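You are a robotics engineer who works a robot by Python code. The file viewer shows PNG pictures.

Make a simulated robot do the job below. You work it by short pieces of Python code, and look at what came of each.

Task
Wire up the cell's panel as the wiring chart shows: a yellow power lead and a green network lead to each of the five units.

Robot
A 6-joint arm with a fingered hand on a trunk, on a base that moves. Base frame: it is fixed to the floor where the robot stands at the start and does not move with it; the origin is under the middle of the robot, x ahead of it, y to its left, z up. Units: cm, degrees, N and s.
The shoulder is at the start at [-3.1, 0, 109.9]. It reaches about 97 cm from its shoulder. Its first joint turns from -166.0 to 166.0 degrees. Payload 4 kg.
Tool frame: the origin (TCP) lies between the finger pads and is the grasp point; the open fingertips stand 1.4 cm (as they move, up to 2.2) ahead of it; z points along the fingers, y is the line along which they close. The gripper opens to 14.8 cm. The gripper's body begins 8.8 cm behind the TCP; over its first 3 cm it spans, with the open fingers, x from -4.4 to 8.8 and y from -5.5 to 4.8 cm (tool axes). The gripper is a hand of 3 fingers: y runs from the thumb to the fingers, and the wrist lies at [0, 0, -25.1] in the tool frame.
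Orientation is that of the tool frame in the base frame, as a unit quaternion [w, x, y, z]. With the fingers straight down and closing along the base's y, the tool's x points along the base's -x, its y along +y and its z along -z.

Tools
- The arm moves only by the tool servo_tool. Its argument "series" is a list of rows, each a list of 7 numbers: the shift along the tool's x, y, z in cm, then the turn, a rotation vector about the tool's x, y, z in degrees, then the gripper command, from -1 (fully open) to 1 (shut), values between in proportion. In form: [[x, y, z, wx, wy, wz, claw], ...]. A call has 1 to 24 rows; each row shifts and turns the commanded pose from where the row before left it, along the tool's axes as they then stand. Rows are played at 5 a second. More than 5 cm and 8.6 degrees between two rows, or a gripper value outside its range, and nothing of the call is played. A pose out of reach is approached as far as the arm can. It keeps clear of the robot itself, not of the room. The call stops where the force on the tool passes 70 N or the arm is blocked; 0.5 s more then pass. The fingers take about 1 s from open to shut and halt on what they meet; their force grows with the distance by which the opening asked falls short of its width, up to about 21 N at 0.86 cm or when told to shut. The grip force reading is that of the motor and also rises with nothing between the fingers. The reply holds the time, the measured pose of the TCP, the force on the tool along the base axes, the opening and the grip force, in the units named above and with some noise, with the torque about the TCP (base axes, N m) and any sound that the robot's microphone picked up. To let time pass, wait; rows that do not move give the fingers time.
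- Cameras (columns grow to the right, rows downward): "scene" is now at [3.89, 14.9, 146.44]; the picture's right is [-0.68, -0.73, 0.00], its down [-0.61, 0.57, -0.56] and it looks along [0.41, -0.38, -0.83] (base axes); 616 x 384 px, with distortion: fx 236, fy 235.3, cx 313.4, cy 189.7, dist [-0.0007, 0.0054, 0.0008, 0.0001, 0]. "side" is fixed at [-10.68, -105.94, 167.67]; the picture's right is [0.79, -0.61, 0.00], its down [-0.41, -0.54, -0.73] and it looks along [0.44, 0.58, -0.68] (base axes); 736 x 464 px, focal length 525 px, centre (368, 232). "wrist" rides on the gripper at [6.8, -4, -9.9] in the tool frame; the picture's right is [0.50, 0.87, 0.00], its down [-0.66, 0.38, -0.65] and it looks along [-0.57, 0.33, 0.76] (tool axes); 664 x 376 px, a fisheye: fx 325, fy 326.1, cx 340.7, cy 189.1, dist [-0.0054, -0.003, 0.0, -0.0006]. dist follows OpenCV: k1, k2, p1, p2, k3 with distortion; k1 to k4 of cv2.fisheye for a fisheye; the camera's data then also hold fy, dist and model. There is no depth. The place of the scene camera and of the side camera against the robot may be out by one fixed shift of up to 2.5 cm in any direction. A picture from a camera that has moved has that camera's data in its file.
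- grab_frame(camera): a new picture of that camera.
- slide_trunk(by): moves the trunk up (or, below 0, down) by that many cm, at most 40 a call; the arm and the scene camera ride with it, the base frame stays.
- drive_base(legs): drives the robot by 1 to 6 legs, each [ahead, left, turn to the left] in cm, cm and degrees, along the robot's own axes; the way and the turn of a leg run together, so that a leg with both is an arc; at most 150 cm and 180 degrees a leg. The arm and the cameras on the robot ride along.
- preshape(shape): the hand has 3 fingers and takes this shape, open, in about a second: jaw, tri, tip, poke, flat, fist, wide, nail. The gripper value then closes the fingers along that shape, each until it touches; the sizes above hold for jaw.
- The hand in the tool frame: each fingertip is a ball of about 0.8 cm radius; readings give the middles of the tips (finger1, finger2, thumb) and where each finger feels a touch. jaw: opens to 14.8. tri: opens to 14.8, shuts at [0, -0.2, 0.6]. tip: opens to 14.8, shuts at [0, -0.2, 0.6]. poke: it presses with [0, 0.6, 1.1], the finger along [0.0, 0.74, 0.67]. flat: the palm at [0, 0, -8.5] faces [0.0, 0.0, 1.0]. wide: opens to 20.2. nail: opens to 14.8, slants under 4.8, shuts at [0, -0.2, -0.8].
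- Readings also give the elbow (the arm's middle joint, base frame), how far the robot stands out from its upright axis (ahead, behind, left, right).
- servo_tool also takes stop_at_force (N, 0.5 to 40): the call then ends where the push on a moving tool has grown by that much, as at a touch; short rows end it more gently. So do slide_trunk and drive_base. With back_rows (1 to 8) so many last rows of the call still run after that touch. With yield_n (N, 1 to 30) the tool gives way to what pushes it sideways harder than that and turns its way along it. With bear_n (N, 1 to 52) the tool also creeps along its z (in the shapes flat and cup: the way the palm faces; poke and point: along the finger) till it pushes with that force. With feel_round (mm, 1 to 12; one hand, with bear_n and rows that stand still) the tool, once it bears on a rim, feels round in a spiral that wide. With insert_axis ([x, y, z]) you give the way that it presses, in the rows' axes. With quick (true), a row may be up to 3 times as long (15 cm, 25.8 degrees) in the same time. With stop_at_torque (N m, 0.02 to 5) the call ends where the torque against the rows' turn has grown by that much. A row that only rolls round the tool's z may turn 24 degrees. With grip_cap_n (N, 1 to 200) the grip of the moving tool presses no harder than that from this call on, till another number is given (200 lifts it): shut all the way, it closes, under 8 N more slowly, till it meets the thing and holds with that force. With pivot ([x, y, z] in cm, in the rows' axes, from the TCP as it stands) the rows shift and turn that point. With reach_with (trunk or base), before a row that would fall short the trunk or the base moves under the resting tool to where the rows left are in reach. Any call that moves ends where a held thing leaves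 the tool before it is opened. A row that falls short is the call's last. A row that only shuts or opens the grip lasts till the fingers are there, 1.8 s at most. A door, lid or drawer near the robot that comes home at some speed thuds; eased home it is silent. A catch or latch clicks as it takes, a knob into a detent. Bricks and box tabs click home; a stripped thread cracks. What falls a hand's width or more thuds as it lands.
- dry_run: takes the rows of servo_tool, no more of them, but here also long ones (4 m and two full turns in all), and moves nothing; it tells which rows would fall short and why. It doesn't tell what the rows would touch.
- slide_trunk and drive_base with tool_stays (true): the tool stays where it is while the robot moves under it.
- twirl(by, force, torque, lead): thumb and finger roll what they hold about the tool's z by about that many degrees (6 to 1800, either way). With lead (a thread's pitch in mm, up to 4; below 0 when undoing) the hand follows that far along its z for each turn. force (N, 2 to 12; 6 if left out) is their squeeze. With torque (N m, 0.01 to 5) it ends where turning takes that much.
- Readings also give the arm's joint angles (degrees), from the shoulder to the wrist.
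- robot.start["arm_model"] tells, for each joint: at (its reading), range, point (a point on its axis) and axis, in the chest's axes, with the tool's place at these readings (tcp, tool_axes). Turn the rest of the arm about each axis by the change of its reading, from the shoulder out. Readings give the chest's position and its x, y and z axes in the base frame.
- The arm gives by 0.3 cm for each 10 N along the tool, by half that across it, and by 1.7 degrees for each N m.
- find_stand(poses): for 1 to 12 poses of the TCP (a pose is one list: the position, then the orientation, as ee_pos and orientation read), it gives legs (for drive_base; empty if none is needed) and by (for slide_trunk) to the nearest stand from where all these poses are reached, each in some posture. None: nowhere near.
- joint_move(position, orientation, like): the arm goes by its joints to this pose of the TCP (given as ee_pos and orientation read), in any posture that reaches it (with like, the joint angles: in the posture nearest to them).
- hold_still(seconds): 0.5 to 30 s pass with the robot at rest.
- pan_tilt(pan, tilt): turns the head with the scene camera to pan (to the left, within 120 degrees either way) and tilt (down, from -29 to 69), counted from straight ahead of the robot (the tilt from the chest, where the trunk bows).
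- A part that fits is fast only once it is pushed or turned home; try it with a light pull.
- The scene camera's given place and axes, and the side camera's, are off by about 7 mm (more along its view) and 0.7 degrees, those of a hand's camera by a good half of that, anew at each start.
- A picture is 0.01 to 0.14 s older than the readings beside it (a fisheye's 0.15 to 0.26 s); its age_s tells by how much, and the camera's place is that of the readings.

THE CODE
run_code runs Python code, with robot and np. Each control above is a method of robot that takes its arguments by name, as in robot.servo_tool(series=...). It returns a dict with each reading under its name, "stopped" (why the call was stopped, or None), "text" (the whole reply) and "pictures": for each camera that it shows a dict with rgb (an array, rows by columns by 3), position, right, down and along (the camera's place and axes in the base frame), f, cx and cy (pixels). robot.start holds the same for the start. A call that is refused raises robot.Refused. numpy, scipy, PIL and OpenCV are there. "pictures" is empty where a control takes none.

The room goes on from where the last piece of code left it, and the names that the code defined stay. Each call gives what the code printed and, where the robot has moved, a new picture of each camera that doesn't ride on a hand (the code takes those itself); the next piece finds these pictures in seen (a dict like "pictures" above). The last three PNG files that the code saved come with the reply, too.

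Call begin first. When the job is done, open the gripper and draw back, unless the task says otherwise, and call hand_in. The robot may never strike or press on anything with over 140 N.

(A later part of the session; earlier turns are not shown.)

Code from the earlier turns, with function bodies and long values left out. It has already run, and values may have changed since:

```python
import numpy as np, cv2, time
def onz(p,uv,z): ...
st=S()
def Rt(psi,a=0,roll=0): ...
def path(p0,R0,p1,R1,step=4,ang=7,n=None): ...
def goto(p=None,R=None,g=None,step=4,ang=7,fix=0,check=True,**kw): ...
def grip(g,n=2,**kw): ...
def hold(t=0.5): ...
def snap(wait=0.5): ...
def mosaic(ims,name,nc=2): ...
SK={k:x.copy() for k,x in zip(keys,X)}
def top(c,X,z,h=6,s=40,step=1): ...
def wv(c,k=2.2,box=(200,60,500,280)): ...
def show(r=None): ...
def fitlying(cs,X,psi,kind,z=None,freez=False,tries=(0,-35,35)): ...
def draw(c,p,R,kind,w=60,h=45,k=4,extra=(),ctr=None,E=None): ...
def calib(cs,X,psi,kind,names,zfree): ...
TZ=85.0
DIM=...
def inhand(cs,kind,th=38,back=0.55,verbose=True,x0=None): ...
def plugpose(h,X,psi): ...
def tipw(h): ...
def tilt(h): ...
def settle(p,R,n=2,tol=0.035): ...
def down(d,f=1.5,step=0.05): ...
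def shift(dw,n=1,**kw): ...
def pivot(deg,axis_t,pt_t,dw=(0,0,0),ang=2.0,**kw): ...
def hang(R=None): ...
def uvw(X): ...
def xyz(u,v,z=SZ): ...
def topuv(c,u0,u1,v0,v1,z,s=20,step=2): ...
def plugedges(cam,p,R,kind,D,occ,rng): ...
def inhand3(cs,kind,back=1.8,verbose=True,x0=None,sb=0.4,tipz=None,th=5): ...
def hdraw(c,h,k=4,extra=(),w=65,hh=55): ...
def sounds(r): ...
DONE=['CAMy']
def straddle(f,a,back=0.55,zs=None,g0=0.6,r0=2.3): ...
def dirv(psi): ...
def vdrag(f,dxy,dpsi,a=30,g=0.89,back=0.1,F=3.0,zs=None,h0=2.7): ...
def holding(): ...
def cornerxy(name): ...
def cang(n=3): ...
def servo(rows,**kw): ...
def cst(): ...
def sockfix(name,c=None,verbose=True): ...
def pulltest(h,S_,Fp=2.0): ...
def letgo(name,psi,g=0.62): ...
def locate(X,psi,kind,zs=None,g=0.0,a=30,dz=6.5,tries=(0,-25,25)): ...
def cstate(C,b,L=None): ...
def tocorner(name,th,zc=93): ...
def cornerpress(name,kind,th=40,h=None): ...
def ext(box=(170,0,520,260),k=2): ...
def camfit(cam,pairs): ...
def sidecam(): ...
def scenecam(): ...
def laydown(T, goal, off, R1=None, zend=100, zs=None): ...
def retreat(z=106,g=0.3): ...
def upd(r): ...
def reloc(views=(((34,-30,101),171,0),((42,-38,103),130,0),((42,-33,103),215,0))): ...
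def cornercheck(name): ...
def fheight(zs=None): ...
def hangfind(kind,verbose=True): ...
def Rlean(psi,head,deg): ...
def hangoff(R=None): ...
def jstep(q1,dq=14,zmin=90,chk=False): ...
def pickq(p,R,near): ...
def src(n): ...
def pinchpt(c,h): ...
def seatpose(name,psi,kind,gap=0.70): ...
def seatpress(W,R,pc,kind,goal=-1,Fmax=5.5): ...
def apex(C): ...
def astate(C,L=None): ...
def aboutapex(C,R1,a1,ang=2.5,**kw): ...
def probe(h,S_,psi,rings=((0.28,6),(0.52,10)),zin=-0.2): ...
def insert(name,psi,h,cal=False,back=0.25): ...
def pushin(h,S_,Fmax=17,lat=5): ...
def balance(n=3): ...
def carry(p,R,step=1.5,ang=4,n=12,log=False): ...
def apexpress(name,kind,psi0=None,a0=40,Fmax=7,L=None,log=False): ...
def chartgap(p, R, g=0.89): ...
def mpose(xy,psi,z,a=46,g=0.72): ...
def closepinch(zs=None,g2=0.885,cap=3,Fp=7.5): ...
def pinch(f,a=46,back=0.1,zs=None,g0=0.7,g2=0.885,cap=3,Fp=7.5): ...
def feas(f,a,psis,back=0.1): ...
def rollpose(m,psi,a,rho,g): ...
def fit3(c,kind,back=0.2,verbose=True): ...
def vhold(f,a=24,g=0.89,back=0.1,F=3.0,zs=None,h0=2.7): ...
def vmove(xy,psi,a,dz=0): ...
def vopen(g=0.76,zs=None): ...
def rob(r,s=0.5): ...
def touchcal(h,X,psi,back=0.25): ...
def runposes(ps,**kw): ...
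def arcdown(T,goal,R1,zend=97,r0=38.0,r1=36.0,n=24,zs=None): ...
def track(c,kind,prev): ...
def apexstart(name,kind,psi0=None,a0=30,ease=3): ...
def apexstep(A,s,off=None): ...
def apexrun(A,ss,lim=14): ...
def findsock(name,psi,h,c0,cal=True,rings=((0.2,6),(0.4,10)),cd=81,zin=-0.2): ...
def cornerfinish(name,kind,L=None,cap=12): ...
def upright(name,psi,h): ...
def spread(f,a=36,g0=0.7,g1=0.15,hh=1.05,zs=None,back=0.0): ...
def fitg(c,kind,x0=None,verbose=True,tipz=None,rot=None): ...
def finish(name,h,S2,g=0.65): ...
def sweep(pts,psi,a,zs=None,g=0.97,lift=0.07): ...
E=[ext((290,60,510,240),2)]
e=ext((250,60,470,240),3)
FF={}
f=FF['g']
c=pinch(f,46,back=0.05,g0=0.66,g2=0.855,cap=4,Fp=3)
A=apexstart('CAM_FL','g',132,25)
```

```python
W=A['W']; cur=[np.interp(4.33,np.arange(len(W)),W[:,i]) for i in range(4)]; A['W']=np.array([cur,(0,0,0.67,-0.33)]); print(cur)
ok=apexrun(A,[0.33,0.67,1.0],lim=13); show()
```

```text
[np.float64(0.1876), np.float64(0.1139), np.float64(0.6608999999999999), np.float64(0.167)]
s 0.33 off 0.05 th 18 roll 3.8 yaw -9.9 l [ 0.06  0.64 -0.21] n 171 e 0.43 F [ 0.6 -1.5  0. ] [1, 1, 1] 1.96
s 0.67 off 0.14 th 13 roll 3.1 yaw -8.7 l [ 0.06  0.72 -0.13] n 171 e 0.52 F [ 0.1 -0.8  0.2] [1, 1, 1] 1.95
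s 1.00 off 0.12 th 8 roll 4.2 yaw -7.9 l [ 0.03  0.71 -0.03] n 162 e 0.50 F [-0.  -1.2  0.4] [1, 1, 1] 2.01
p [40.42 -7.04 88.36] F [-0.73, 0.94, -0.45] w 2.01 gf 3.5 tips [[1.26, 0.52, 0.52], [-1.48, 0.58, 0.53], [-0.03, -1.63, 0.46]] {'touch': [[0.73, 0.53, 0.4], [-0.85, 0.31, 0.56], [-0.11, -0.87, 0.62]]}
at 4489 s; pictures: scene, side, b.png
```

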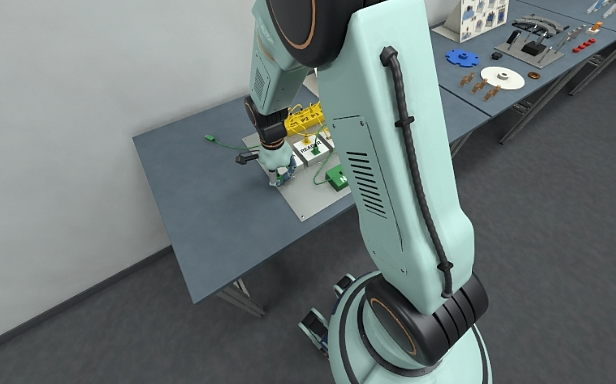

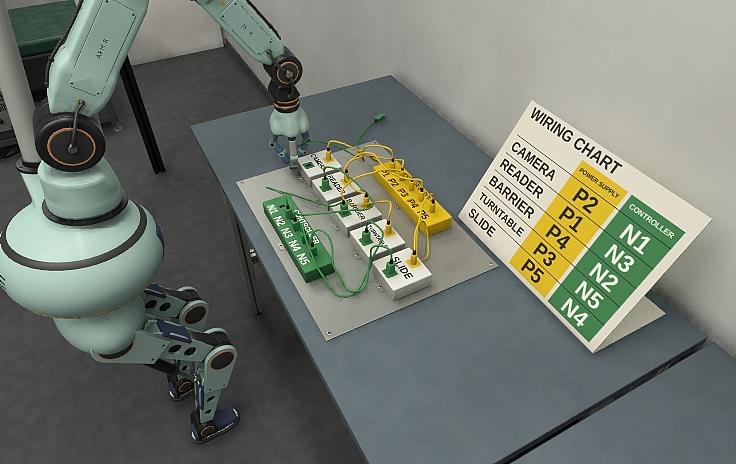

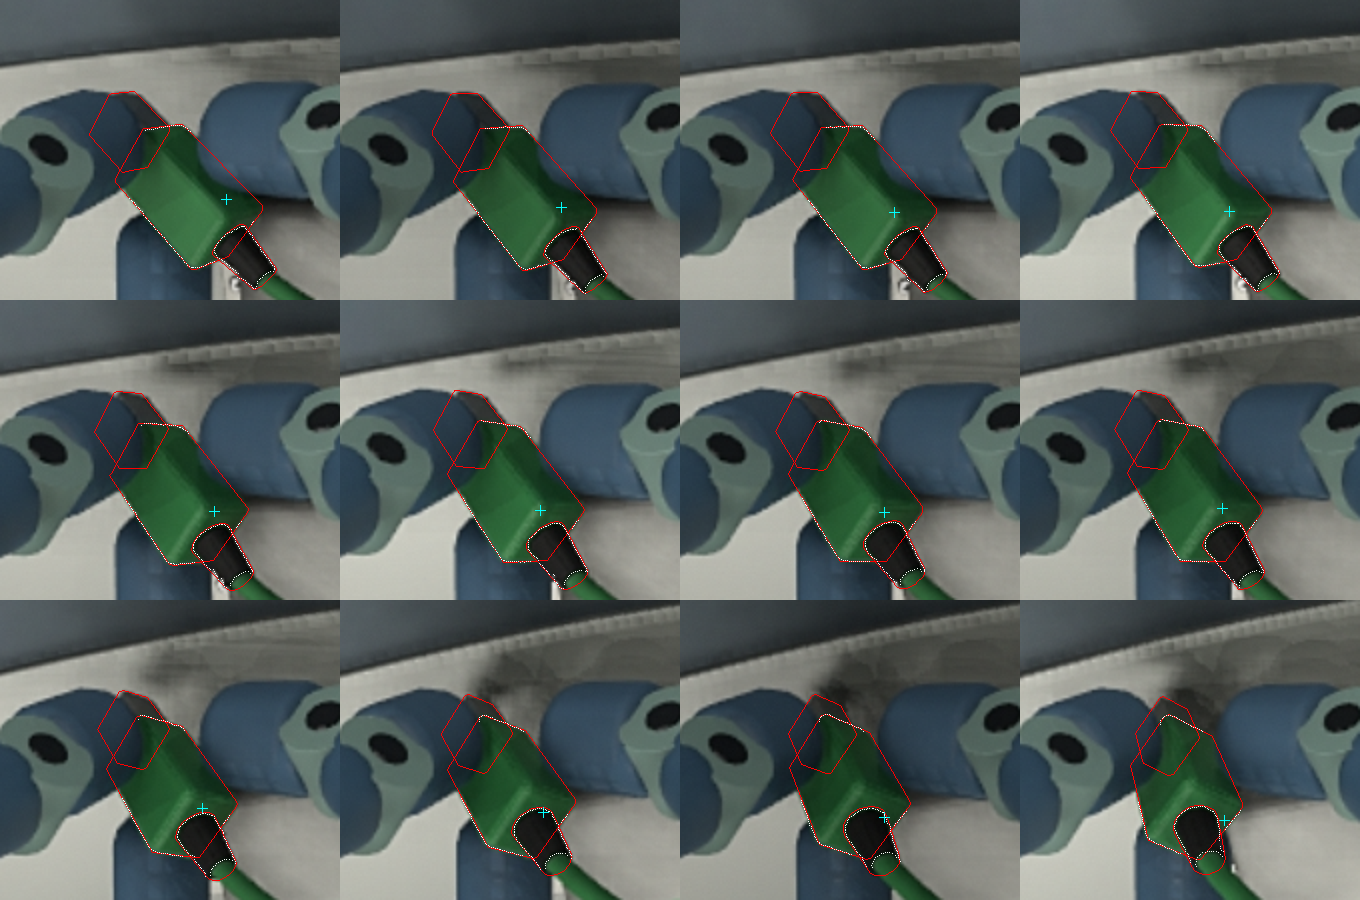

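```python
h=cornerfinish('CAM_FL','g',[],18); grip(1.0,2,grip_cap_n=11)
runposes(path(st.p,st.R,np.array([44,3,103.]),Rlean(160,180,0),1.5,6)); E=[ext((250,20,470,240),2)]
runposes(path(st.p,st.R,np.array([53,5,117.]),Rlean(171,180,0),1.2,6)); E.append(ext((250,20,470,240),2))
runposes(path(st.p,st.R,np.array([50,6,123.5]),Rlean(171,180,4),0.6,6)); runposes(path(st.p,st.R,np.array([40,9,125.5]),Rlean(171,180,10),0.5,3)); E.append(ext((200,20,420,240),2)); show(); mosaic(E,'b.png',3)
c=snap(); h=fitg(c,'g',h['x0']); mosaic([hdraw(c,h,4)],'c.png',1)
```

```text
out 0.01 side 0.29 z 2.44 Fb 1.1 Fz -0.1 [True, True, True] 2.01
balance (array([-0.11, -0.27]), array([1.47, 1.59, 1.63]))
p [39.38 -6.35 94.34] F [0.48, -0.03, -0.34] w 1.87 gf 12.7 tips [[1.18, 0.52, 0.35], [-1.43, 0.48, 0.38], [0.01, -1.46, 0.31]] {'touch': [[0.68, 0.45, 0.39], [-0.93, 0.43, 0.49], [-0.12, -0.82, 0.41]]} 
fitg p [-0.09 -0.07  0.39] tip [-0.38 -0.54  2.87] ang [10.1 -7.4  8.3] bias -0.25 n [69, 70, 13] err 0.40
p [ 40.04   9.1  125.5 ] F [-0.3, 0.1, -0.2] w 1.79 gf 8.2 tips [[1.31, 0.54, 0.44], [-1.3, 0.59, 0.42], [-0.01, -1.4, 0.46]] {'touch': [[0.71, 0.51, 0.36], [-0.83, 0.35, 0.52], [-0.14, -0.82, 0.56]]} 
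fitg p [ 0.02 -0.09  0.33] tip [-0.29 -0.51  2.82] ang [ 9.  -7.6  7. ] bias -0.36 n [74, 69, 16] err 0.30
at 4513 s; pictures: scene, side, a.png, b.png, c.png
```

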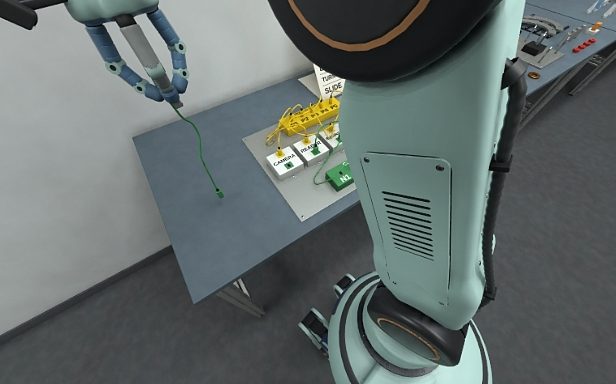

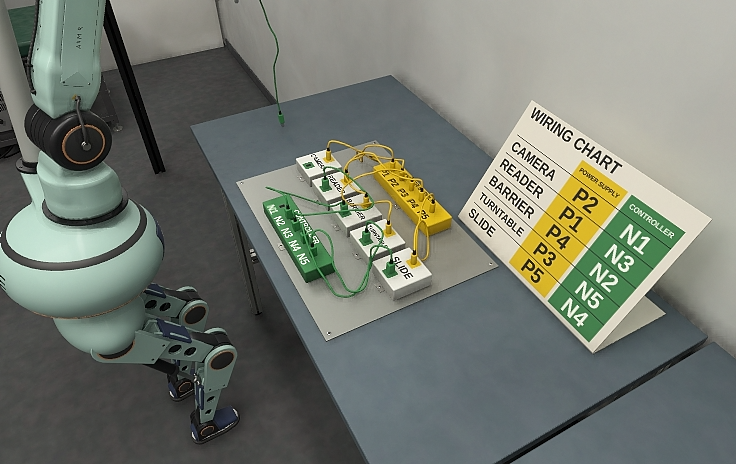

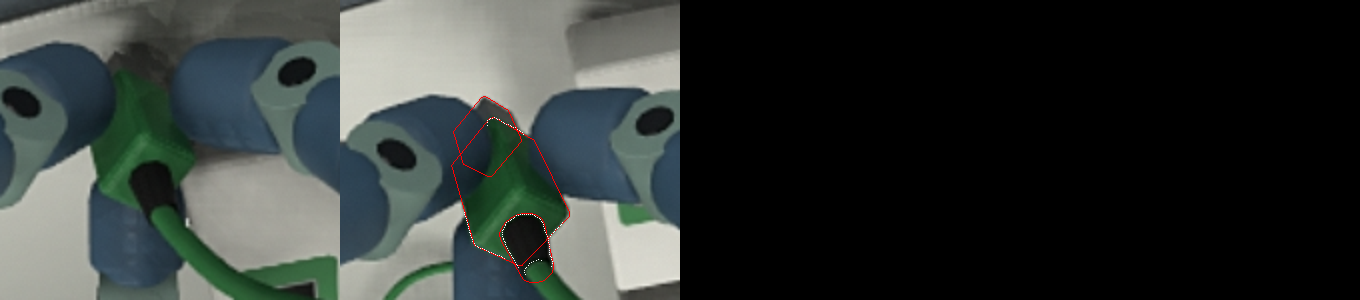

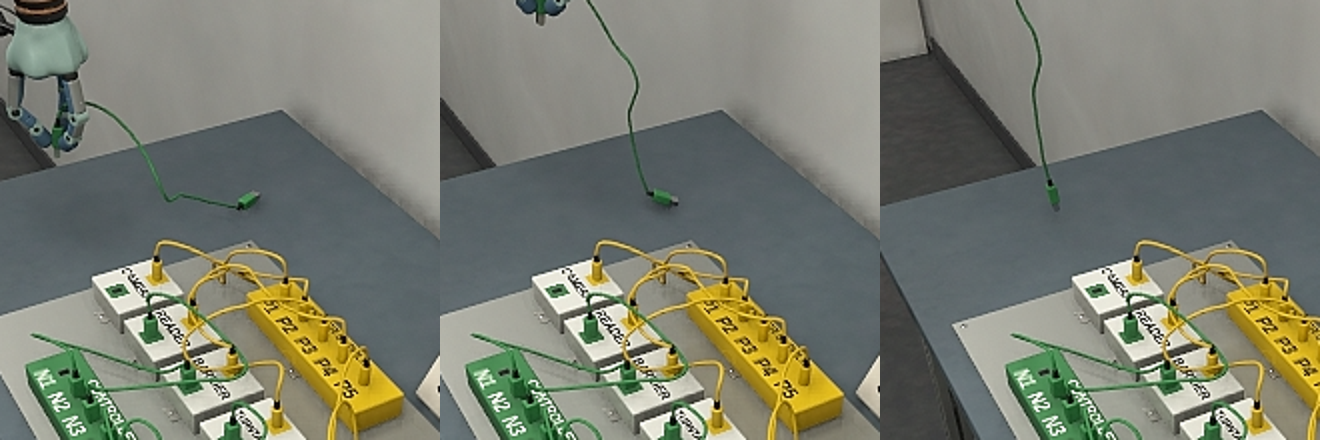

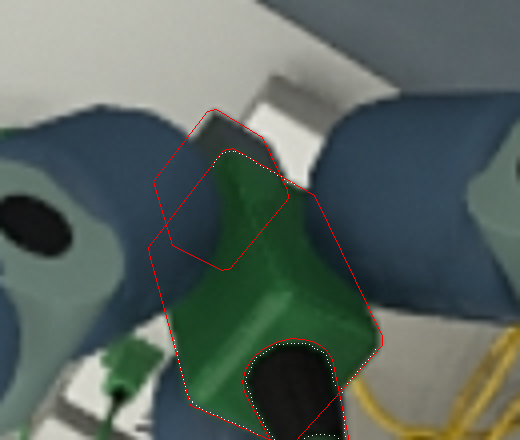

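```python
runposes(path(st.p,st.R,np.array([32,11,124]),Rlean(171,180,16),0.4,3)); hold(2); off=hangfind('g'); hold(0.7); off=(off+hangfind('g'))/2; print(st.p+off,st.q)
T=np.array([37.0,12.0,TZ]); runposes(path(st.p,st.R,T-off+[0,0,0.3],st.R,0.4,3)); hold(1)
arcdown(T,(31.5,-19.5),Rt(150,0),zend=100,r0=35.5,r1=35.0,zs=TZ); c0=snap(); h=fitg(c0,'g',h['x0']); show()
mosaic([ext((200,100,460,310),3)],'b.png',1); mosaic([wv(c0,2,(100,0,600,376))],'a.png',1)
```

```text
hang [  5.69   0.89 -38.11] [0.03 0.03]
hang [  5.43   0.94 -38.04] [0.03 0.03]
[37.66 11.77 85.85] [-16.7   0.6   0.   84.1   1.9 102.1  25.6]
drag 0.1
fitg p [ 0.02 -0.07  0.35] tip [-0.25 -0.49  2.85] ang [ 9.  -6.7  7.9] bias -0.25 n [69, 75, 14] err 0.36
p [ 31.29 -19.37  99.97] F [-0.27, -0.06, -0.21] w 1.87 gf 7.3 tips [[1.29, 0.62, 0.39], [-1.3, 0.59, 0.42], [0.0, -1.39, 0.55]] {'touch': [[0.65, 0.54, 0.4], [-0.74, 0.44, 0.39], [-0.14, -0.76, 0.51]]}
at 4529 s; pictures: scene, side, b.png, a.png
```

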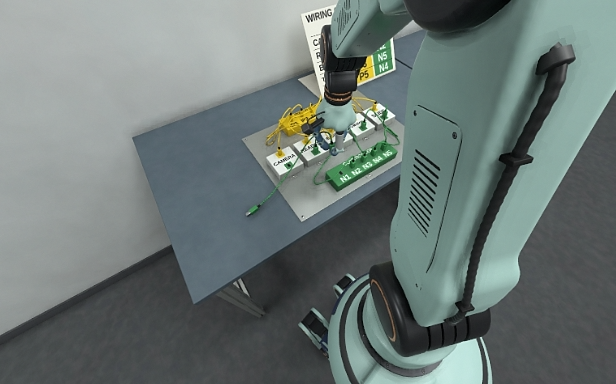

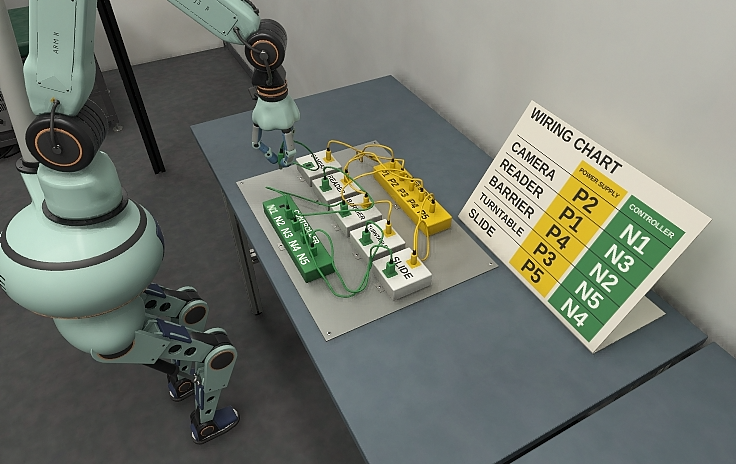

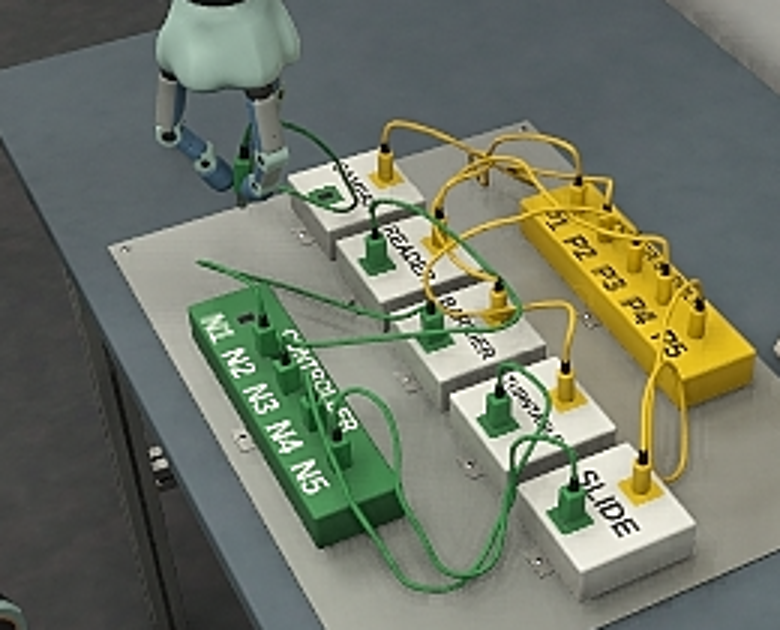

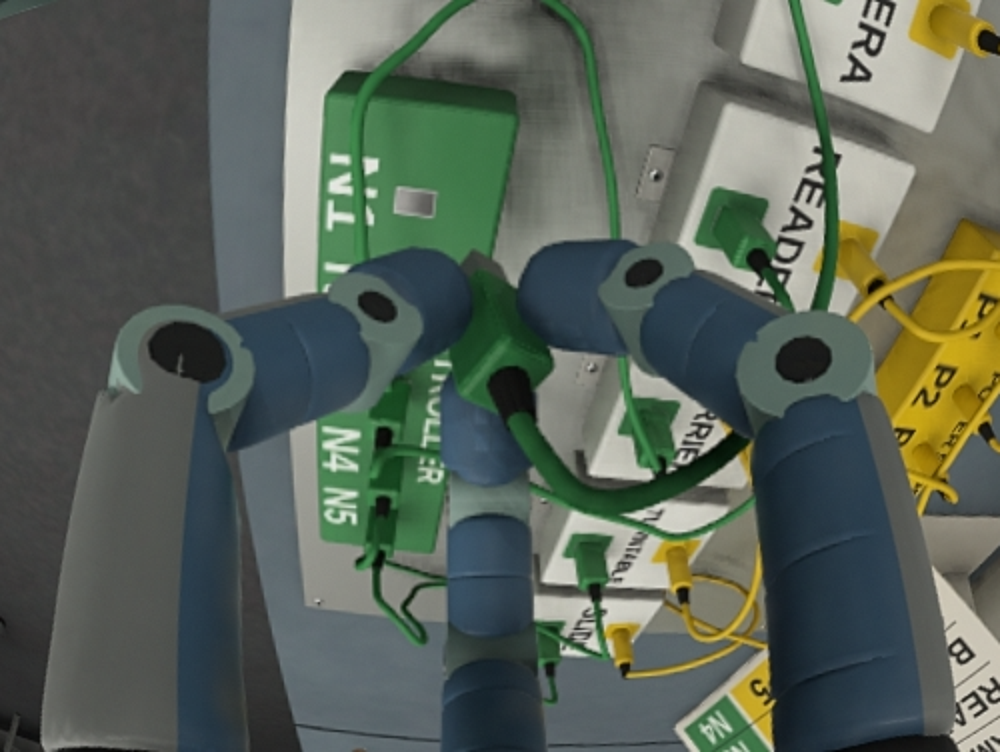

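```python
p,R=plugpose(h,SK['N1']+dirv(351)*3.6+[0,0,6],81); carry(p,R,1.5,6); c0=snap(); h=fitg(c0,'g',h['x0'])
p,R=plugpose(h,SK['N1']+dirv(351)*3.4+[0,0,1.8],81); carry(p,R,1.2,4)
p,R=plugpose(h,SK['N1']+[0,0,1.8],81); goto(p,R,step=0.5,stop_at_force=3); hold(); show()
d,c=sockfix('N1'); mosaic([wv(c,2.5,(180,0,520,376))],'a.png',1); mosaic([ext((220,120,400,290),4)],'b.png',1); mosaic([hdraw(c0,h,4),hdraw(c,h,4,[SK['N1']])],'c.png',2)
```

```text
fitg p [ 0.05 -0.04  0.3 ] tip [-0.14 -0.45  2.8 ] ang [ 9.1 -4.7  5.3] bias -0.48 n [49, 77, 13] err 0.43
p [ 28.55 -21.6   93.49] F [0.32, 0.28, -0.16] w 1.56 gf 11.0 tips [[1.16, 0.43, 0.51], [-1.26, 0.6, 0.48], [0.02, -1.32, 0.55]] {'touch': [[0.68, 0.59, 0.58], [-0.8, 0.49, 0.55], [-0.03, -0.79, 0.49]]} 
socket not seen
at 4537 s; pictures: scene, side, a.png, b.png, c.png
```

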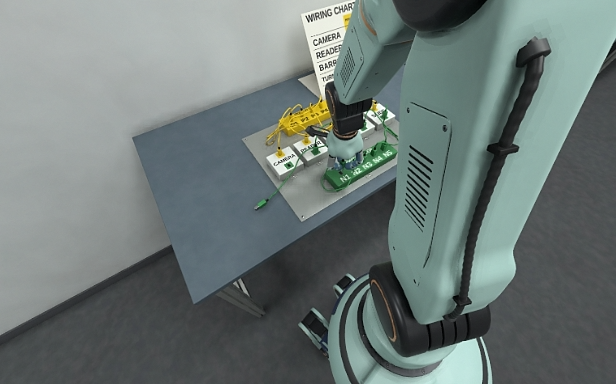

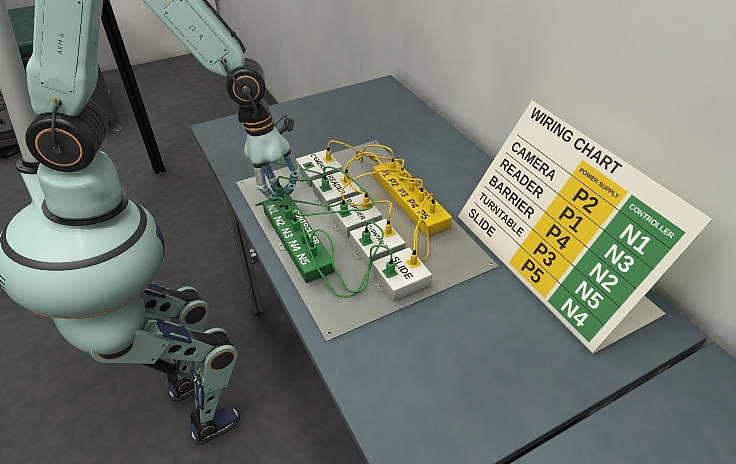

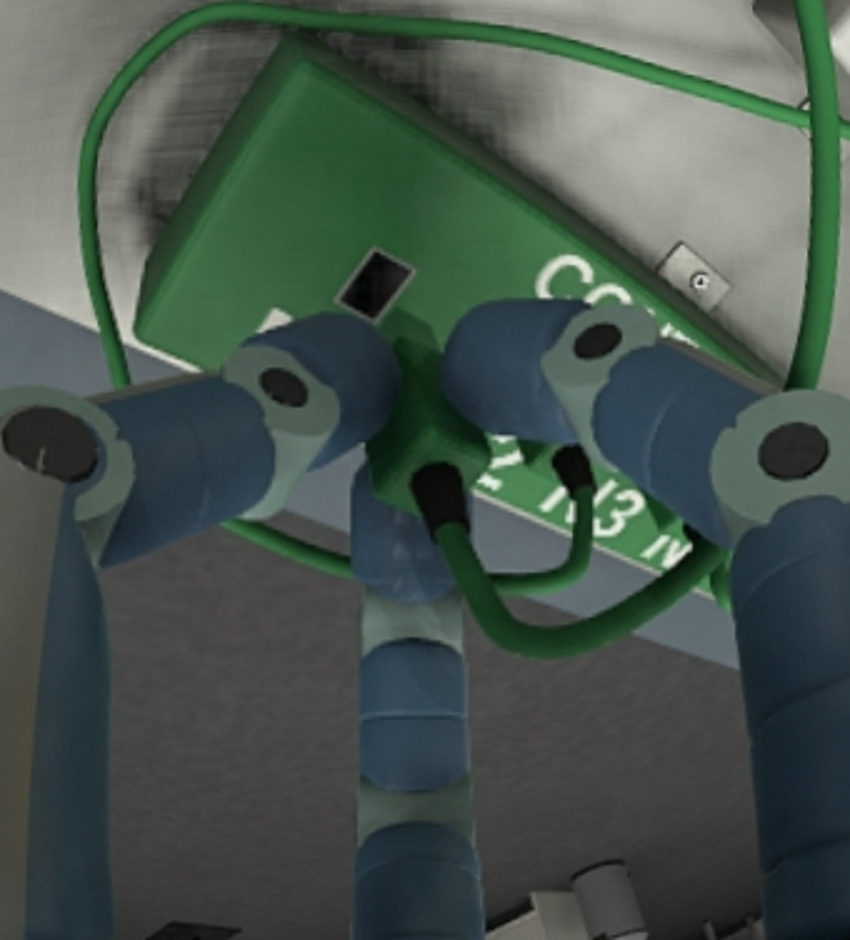

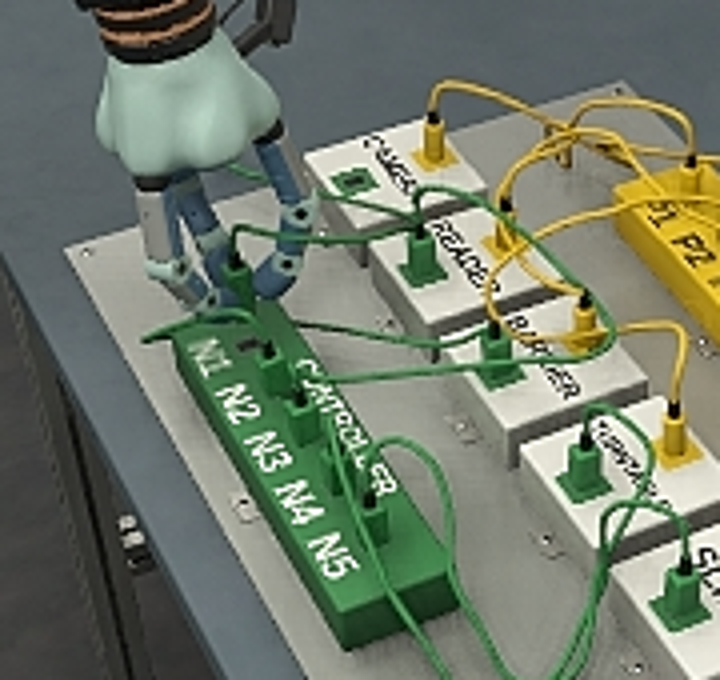

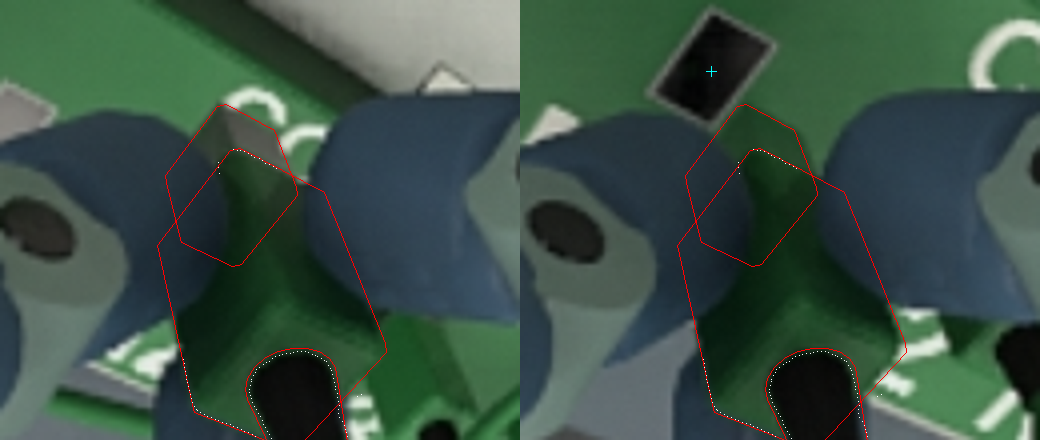

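```python
code='''
def mouth(name,psi,h,c0,cd=81):
    S2=SK[name].copy(); X=S2+dirv(cd)*1.3; p,R=plugpose(h,X+[0,0,0.7],psi); goto(p,R,step=0.8,ang=3); hold()
    down(1.4,1.5,0.07); hold(); F=st.r['mean force'][2]; print('touch dz %.2f F %.1f'%(tipw(h)[2]-X[2],F)); n=st.R.T@np.array([0,0,-1.]); dd=st.p[2]-X[2]+0.025*max(F,0); shift([0,0,0.6],2)
    h=fitg(c0,h['kind'],h['x0'],tipz=(n,dd))
    p,R=plugpose(h,S2+[0,0,0.35],psi); goto(p,R,step=0.5); settle(p,R,2,0.05); c1=snap()
    down(0.9,3.0,0.08); hold(); print(tipw(h)-S2); show(); c=snap(); mosaic([hdraw(x,h,5,[S2]) for x in (c1,c)],'a.png',2)
    return h,S2
'''
open('lib64.py','w').write(code); exec(code)
h,S2=mouth('N1',81,h,c0)
```

```text
touch dz 0.05 F 0.3
fitg p [ 0.02 -0.02  0.35] tip [-0.15 -0.46  2.85] ang [ 9.6 -4.4  5.1] bias -0.43 n [49, 76, 13] err 0.43
[-0.04  0.03 -0.37]
p [ 28.55 -21.52  91.35] F [0.35, 0.28, 0.9] w 1.56 gf 11.1 tips [[1.16, 0.43, 0.51], [-1.26, 0.6, 0.48], [0.02, -1.32, 0.55]] {'touch': [[0.7, 0.49, 0.53], [-0.78, 0.53, 0.54], [-0.14, -0.66, 0.57]]}
at 4550 s; pictures: scene, side, a.png
```

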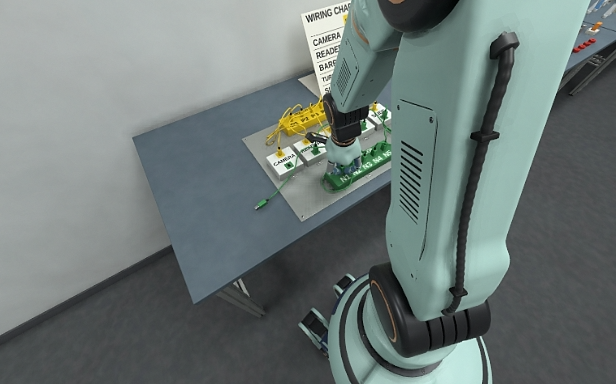

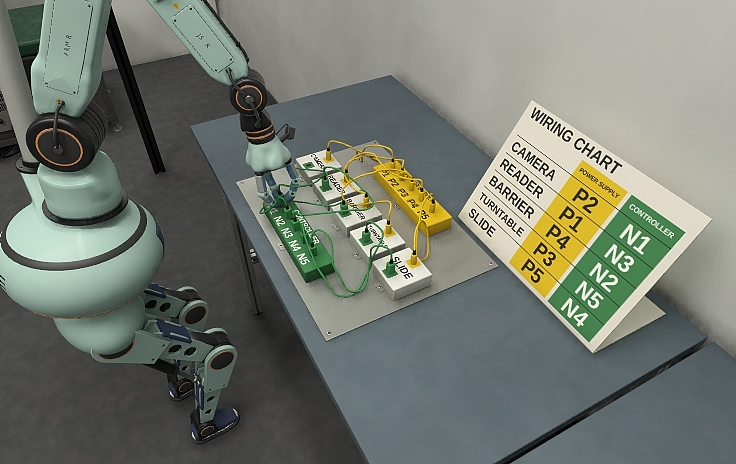

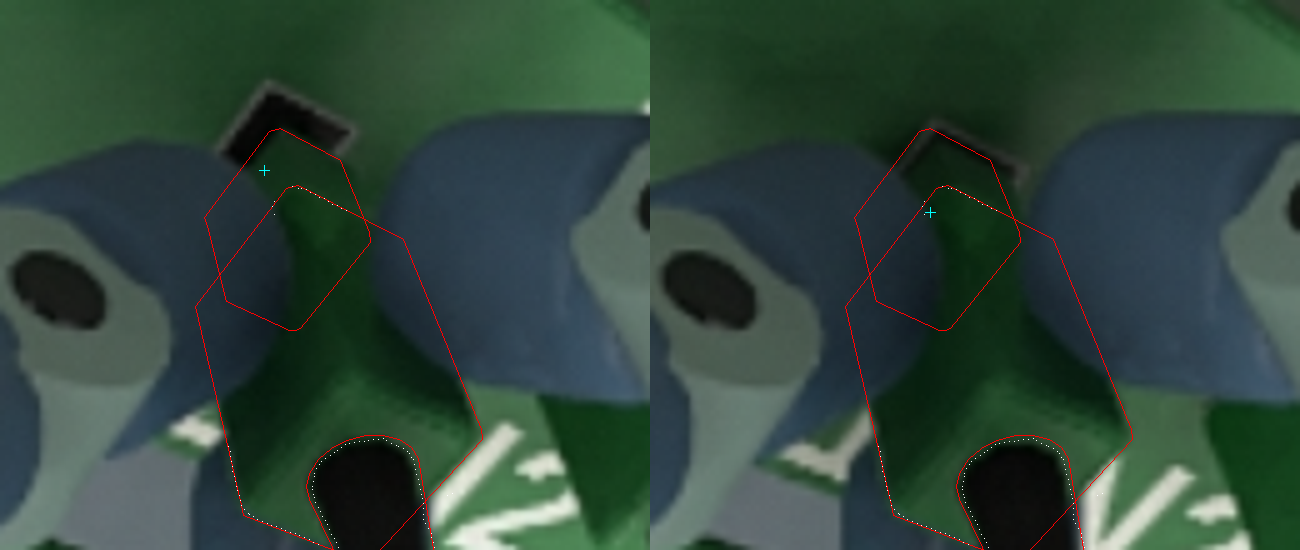

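```python
finish('N1',h,S2,0.65); print(DONE)
```

```text
first contact [-0.04  0.03 -0.37] [0.43, -0.45, 0.66]
[(-0.41, 2.6), (-0.47, 3.8), (-0.59, 3.7), (-0.69, 3.5), (-0.75, 4.7), (-0.81, 6.7)] F [-0.24, 0.48, 6.72] []
first contact [ 0.    0.05 -0.88] [0.38, 0.9, 3.52]
heard snap
[(-0.94, 4.8), (-0.97, 6.9), (-1.0, 7.5), (-1.11, 9.4), (-1.13, 12.0), (-1.2, 10.4), (-1.27, 12.6), (-1.39, 15.0), (-1.45, 14.0), (-1.69, 10.7), (-1.68, 13.0)] F [0.71, 2.66, 13.0] ['snap']
p [ 28.64 -21.18  90.  ] F [-0.18, 0.32, 13.79] w 1.57 gf 20.9 tips [[1.19, 0.49, 0.5], [-1.27, 0.2, 0.25], [0.05, -0.64, 0.14]] {'touch': [[0.67, 0.5, 0.43], [-0.88, 0.03, 0.71], [-0.13, -0.21, 0.22]]} 
pull [0.59, 0.54, -2.49] rise 0.12
True
retreat [ 28.66 -21.26 105.96] [-0.16, 0.29, 0.07]
['CAMy', 'P2', 'REAy', 'P1', 'P4', 'BARy', 'P3', 'TURy', 'P5', 'SLIy', 'N4', 'SLIg', 'N5', 'TURg', 'N3', 'REAg', 'N2', 'BARg', 'N1']
at 4586 s; pictures: scene, side, b.png, a.png
```

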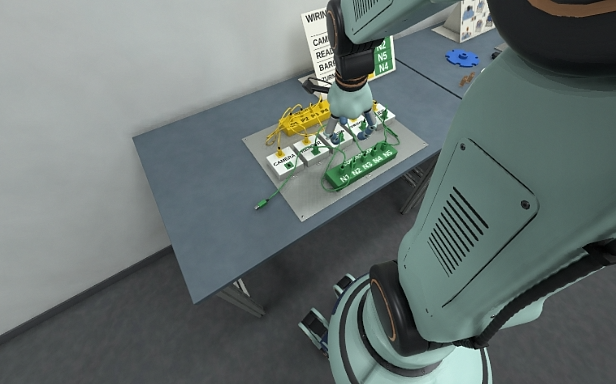

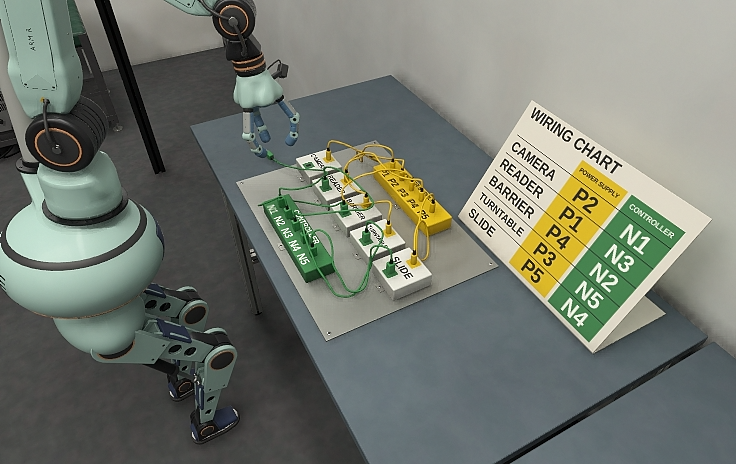

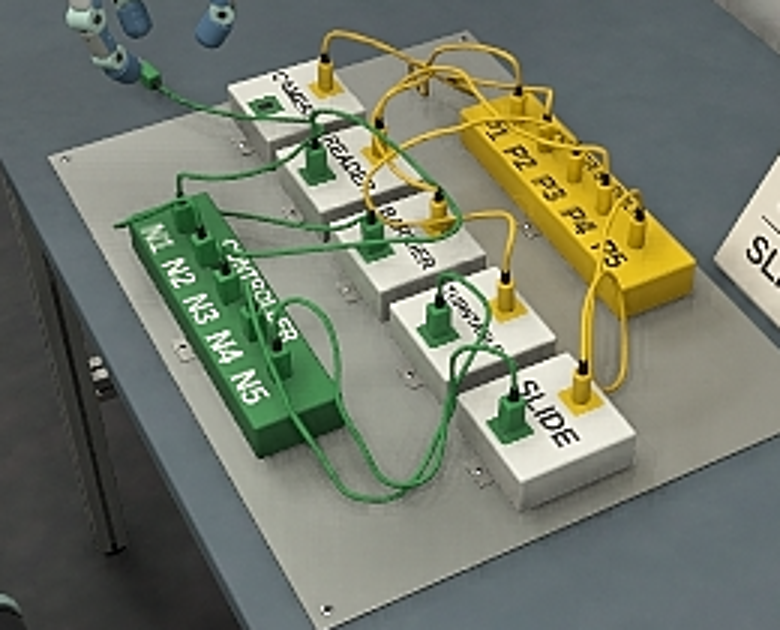

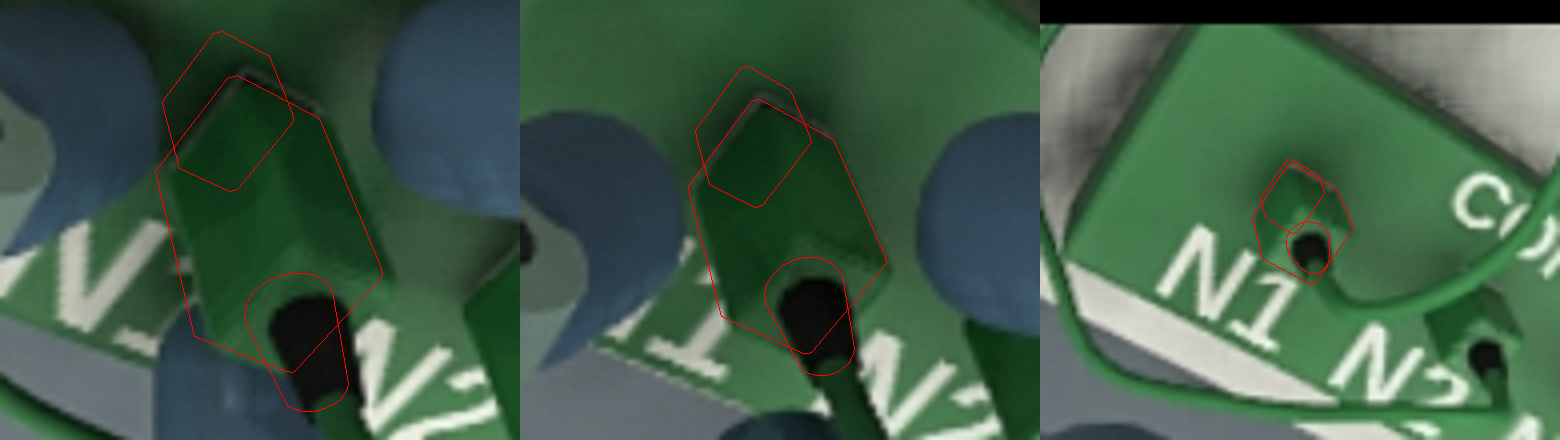

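```python
X=onz(seen['scene'],(262,204),TZ+0.6)[0]; print(X)
goto((33,-8,105),Rt(95,15),g=0.0); goto((X[0]-1,X[1],99),Rt(98,30),g=0.0); goto((X[0]-1,X[1],TZ+7),Rt(98,30),g=0.0); c=snap(); FF={}
for k in 'gh':
    FF[k]=f=fitlying(c,X,98,k,z=TZ+DIM[k]['h']/2); print(k,f['x'],f['err'],f['e90'])
mosaic([top(c,X,TZ+0.7,6,50)],'a.png',1); mosaic([c['rgb']],'b.png',1)
```

```text
[39.24  1.68 85.6 ]
g [38.08  1.81 91.13 85.61  0.    0.  ] 1.0267423518743435 1.820206375855464
h [38.14  1.81 89.42 85.72 -0.    0.  ] 0.2146599445309798 0.5902796320129173
at 4590 s; pictures: scene, side, a.png, b.png
```

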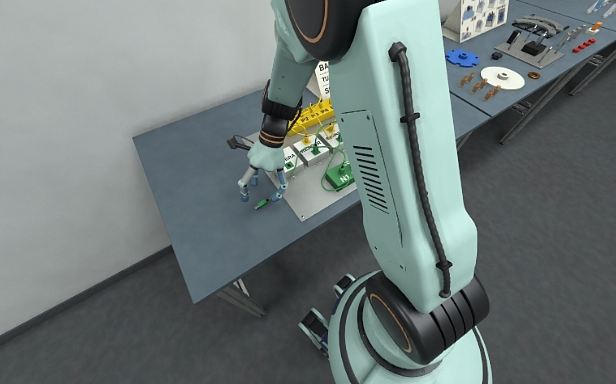

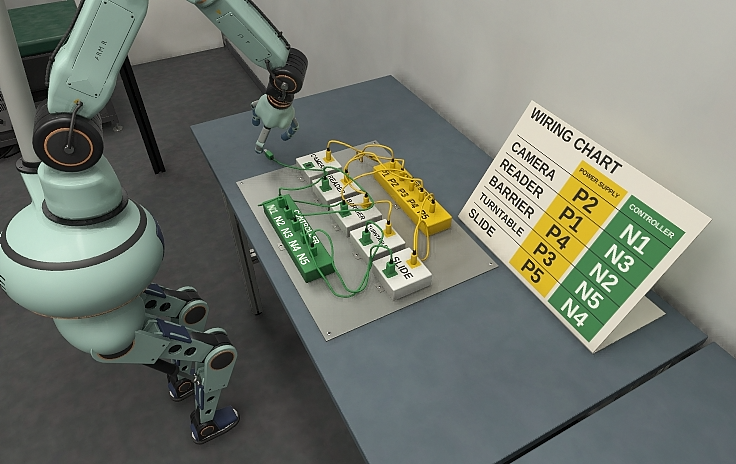

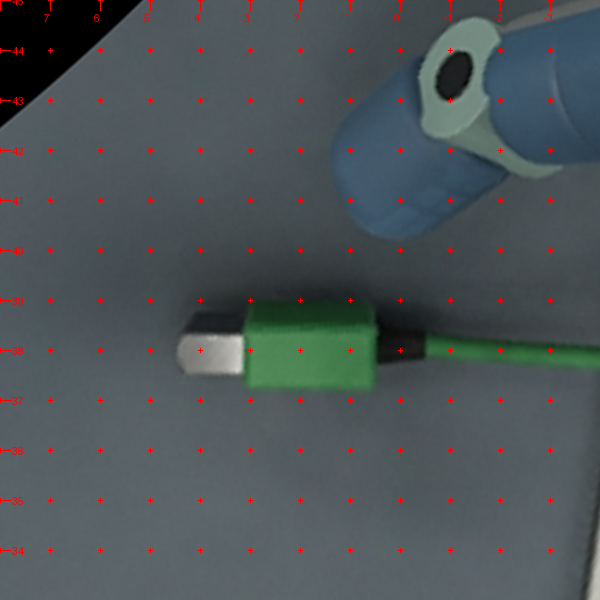

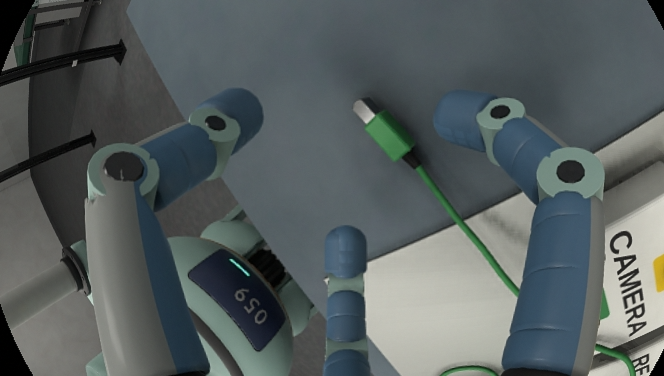

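```python
f=FF['h']; f2,p,R=feas(f,46,[f['psi']])
c=pinch(f,46,back=0.1,g0=0.68,g2=0.885,cap=4,Fp=3)
hh=inhand(c,'h',45,0.1); st.th=45
carry(st.p+[-4,2.5,4.5],Rt(85,40),0.8,3,12,'h'); carry((28,7,93),Rt(85,36),0.8,3,12,'h'); e1=ext((200,100,420,280),3); carry((34,-2,93),Rt(95,32),0.8,3,12,'h')
A=apexstart('CAM_FL','h',112,29); print(A['t']['th'],A['t']['roll']); mosaic([wv(snap(),1.6,(100,0,664,376))],'a.png',1); mosaic([e1,ext((200,100,420,280),3)],'b.png',2)
```

```text
89.42105562816603 [32.  2.] [32.  1.] [ 21.  34.   0. 115.  56.  59.  24.]
touch dz -0.11 0 None
pressed 2 height 0.77 [0.4, 0.45, 3.99]
closed, height 0.77
p [38.2   1.99 86.55] F [0.07, -0.22, 0.55] w 1.83 gf 4.4 tips [[1.27, 0.58, 0.44], [-1.34, 0.65, 0.52], [-0.08, -1.29, 0.4]] {'touch': [[0.69, 0.61, 0.56], [-0.75, 0.64, 0.49], None]} 
p [38.2   2.05 87.94] F [-0.12, -0.24, -0.1] w 1.84 gf 3.8 tips [[1.28, 0.58, 0.48], [-1.34, 0.65, 0.52], [-0.08, -1.29, 0.4]] {'touch': [[0.56, 0.53, 0.5], [-0.7, 0.59, 0.52], None]} 
inhand tip [-0.01 -1.12  2.47] ang [43.7  0.4  0.2] fing [ 0.   -0.1  -0.08] n [73, 22, 11] err 0.14
 at [34.2  4.6 92.5] th 47 yaw 0 off 0.11 back 0.08 w 1.84 gf 4.5
 at [28.1  7.  93. ] th 48 yaw -0 off 0.11 back 0.08 w 1.84 gf 4.3
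 at [33.1 -0.8 93. ] th 48 yaw 2 off 0.10 back 0.09 w 1.84 gf 3.9
(false loss in row 2)
 at [34.  -2.1 93. ] th 47 yaw 2 off 0.08 back 0.10 w 1.83 gf 4.0
inhand tip [ 0.08 -0.91  2.68] ang [38.8  2.6  2.5] fing [ 0.01 -0.14 -0.11] n [76, 73, 12] err 0.29
38.98805568204748 3.4197131044727844
at 4636 s; pictures: scene, side, a.png, b.png
```

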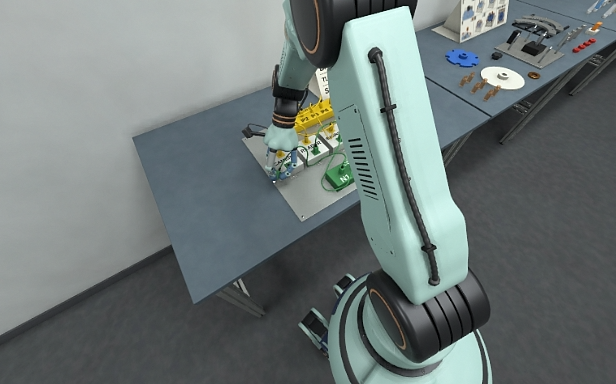

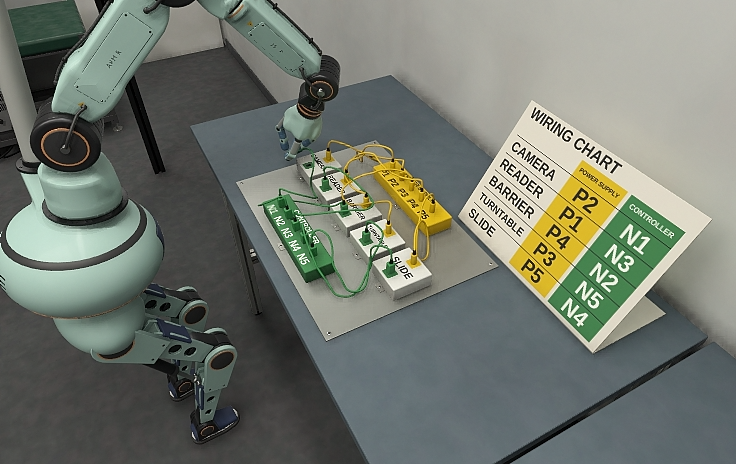

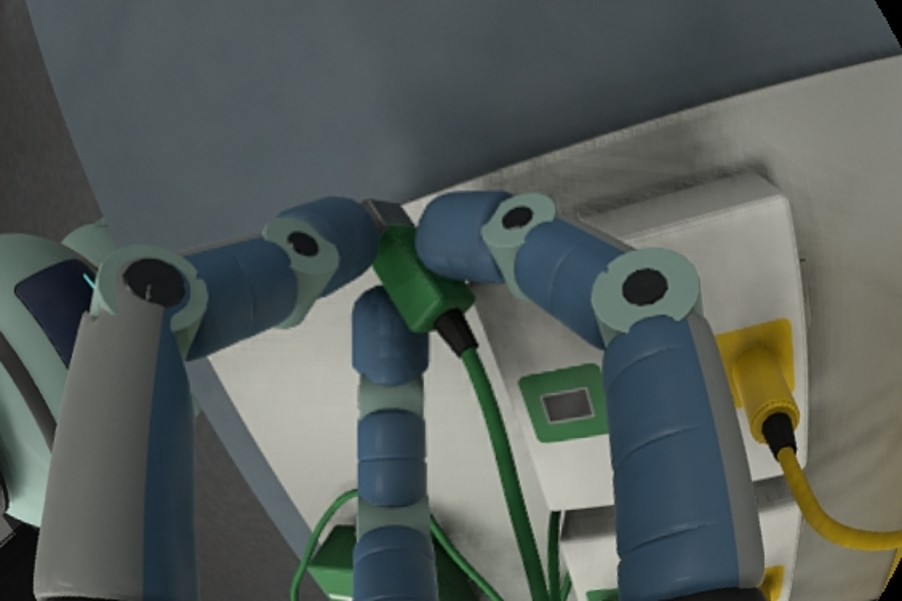

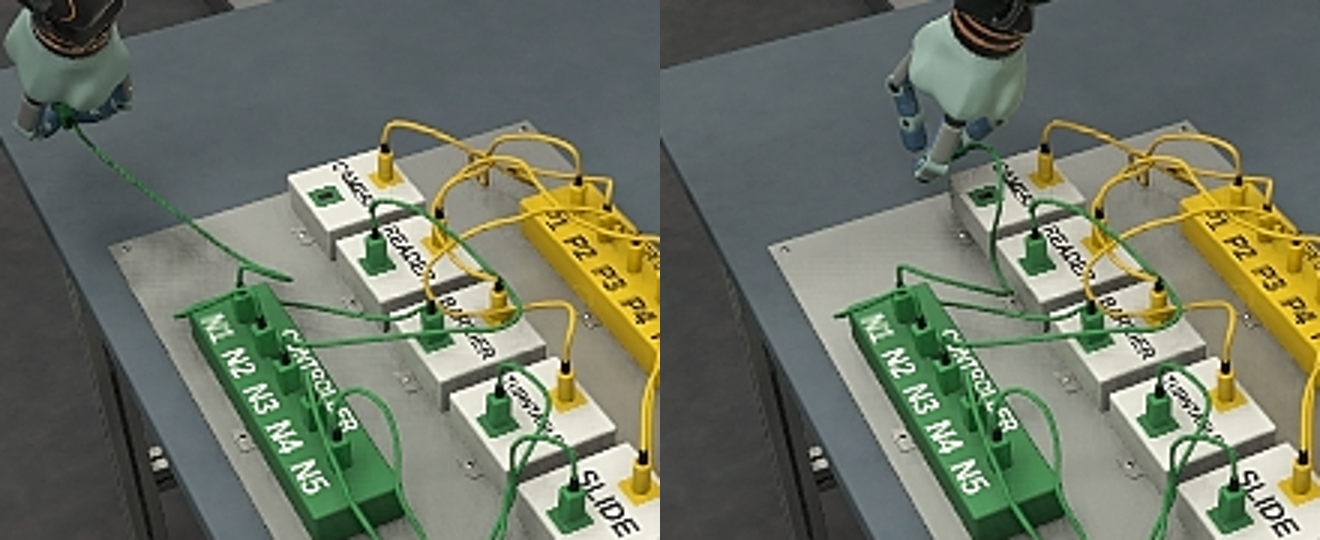

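```python
A['W'][2:,3]=[0.5,0.35,0.25,0.15]
ok=apexrun(A,[0.8,1.2,1.5,1.75,2.0,2.25,2.5,2.75,3.0,3.33,3.67,4.0,4.33,4.67,5.0],lim=13)
```

```text
s 0.80 off 0.00 th 29 roll 3.0 yaw 2.1 l [ 0.03 -0.16 -0.11] n 160 e 0.33 F [-0.1 -0.1 -0.1] [1, 1, 0] 1.77
s 1.20 off 0.07 th 25 roll 1.8 yaw 2.1 l [ 0.02 -0.16 -0.11] n 166 e 0.31 F [0.6 0.1 0.2] [1, 1, 0] 1.77
s 1.50 off 0.03 th 22 roll 2.8 yaw 2.7 l [ 0.02 -0.15 -0.16] n 163 e 0.32 F [ 0.1 -1.4 -0.3] [1, 1, 0] 1.76
s 1.75 off 0.10 th 16 roll 2.7 yaw 2.9 l [ 0.02 -0.05 -0.16] n 156 e 0.31 F [ 0.  -1.2 -0.5] [1, 1, 0] 1.76
s 2.00 off 0.11 th 14 roll 1.7 yaw 3.5 l [ 0.02  0.08 -0.19] n 146 e 0.34 F [-0.2 -0.5 -0.2] [1, 1, 0] 1.76
s 2.25 off 0.08 th 9 roll 1.2 yaw 3.8 l [ 0.03  0.14 -0.2 ] n 165 e 0.33 F [ 0.  -1.  -0.5] [1, 1, 0] 1.76
s 2.50 off 0.08 th 10 roll 1.0 yaw 4.1 l [ 0.02  0.22 -0.23] n 165 e 0.34 F [-0.1 -0.4  0.3] [1, 1, 0] 1.76
s 2.75 off 0.08 th 7 roll 2.5 yaw 3.4 l [ 0.03  0.26 -0.25] n 155 e 0.35 F [ 0.1 -1.2 -0.1] [1, 1, 0] 1.48
s 3.00 off 0.15 th 6 roll 0.7 yaw 1.5 l [ 0.05  0.31 -0.22] n 157 e 0.44 F [-0.  -1.2 -0.1] [1, 1, 1] 1.33
s 3.33 off 0.08 th 6 roll -0.4 yaw 1.7 l [ 0.04  0.35 -0.25] n 153 e 0.46 F [ 0.6 -3.1  0.4] [1, 1, 1] 1.34
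s 3.67 off 0.05 th 3 roll -0.3 yaw 3.1 l [ 0.04  0.31 -0.27] n 154 e 0.54 F [ 0.2 -3.4 -0. ] [1, 1, 1] 1.38
s 4.00 off 0.07 th 0 roll -0.4 yaw 3.5 l [ 0.05  0.38 -0.26] n 156 e 0.49 F [-0.4 -5.1  0.3] [1, 1, 1] 1.36
s 4.33 off 0.06 th -2 roll -0.8 yaw 3.4 l [ 0.04  0.42 -0.25] n 155 e 0.53 F [ 0.2 -4.3 -0.3] [1, 1, 1] 1.36
s 4.67 off 0.04 th -3 roll -1.1 yaw 3.2 l [ 0.04  0.39 -0.26] n 151 e 0.36 F [-0.1 -5.4  0.5] [1, 1, 1] 1.36
s 5.00 off 0.02 th -0 roll -2.0 yaw 3.2 l [ 0.04  0.47 -0.31] n 158 e 0.55 F [ 0.4 -5.4 -0.6] [1, 1, 1] 1.38
at 4665 s; pictures: scene, side, b.png
```

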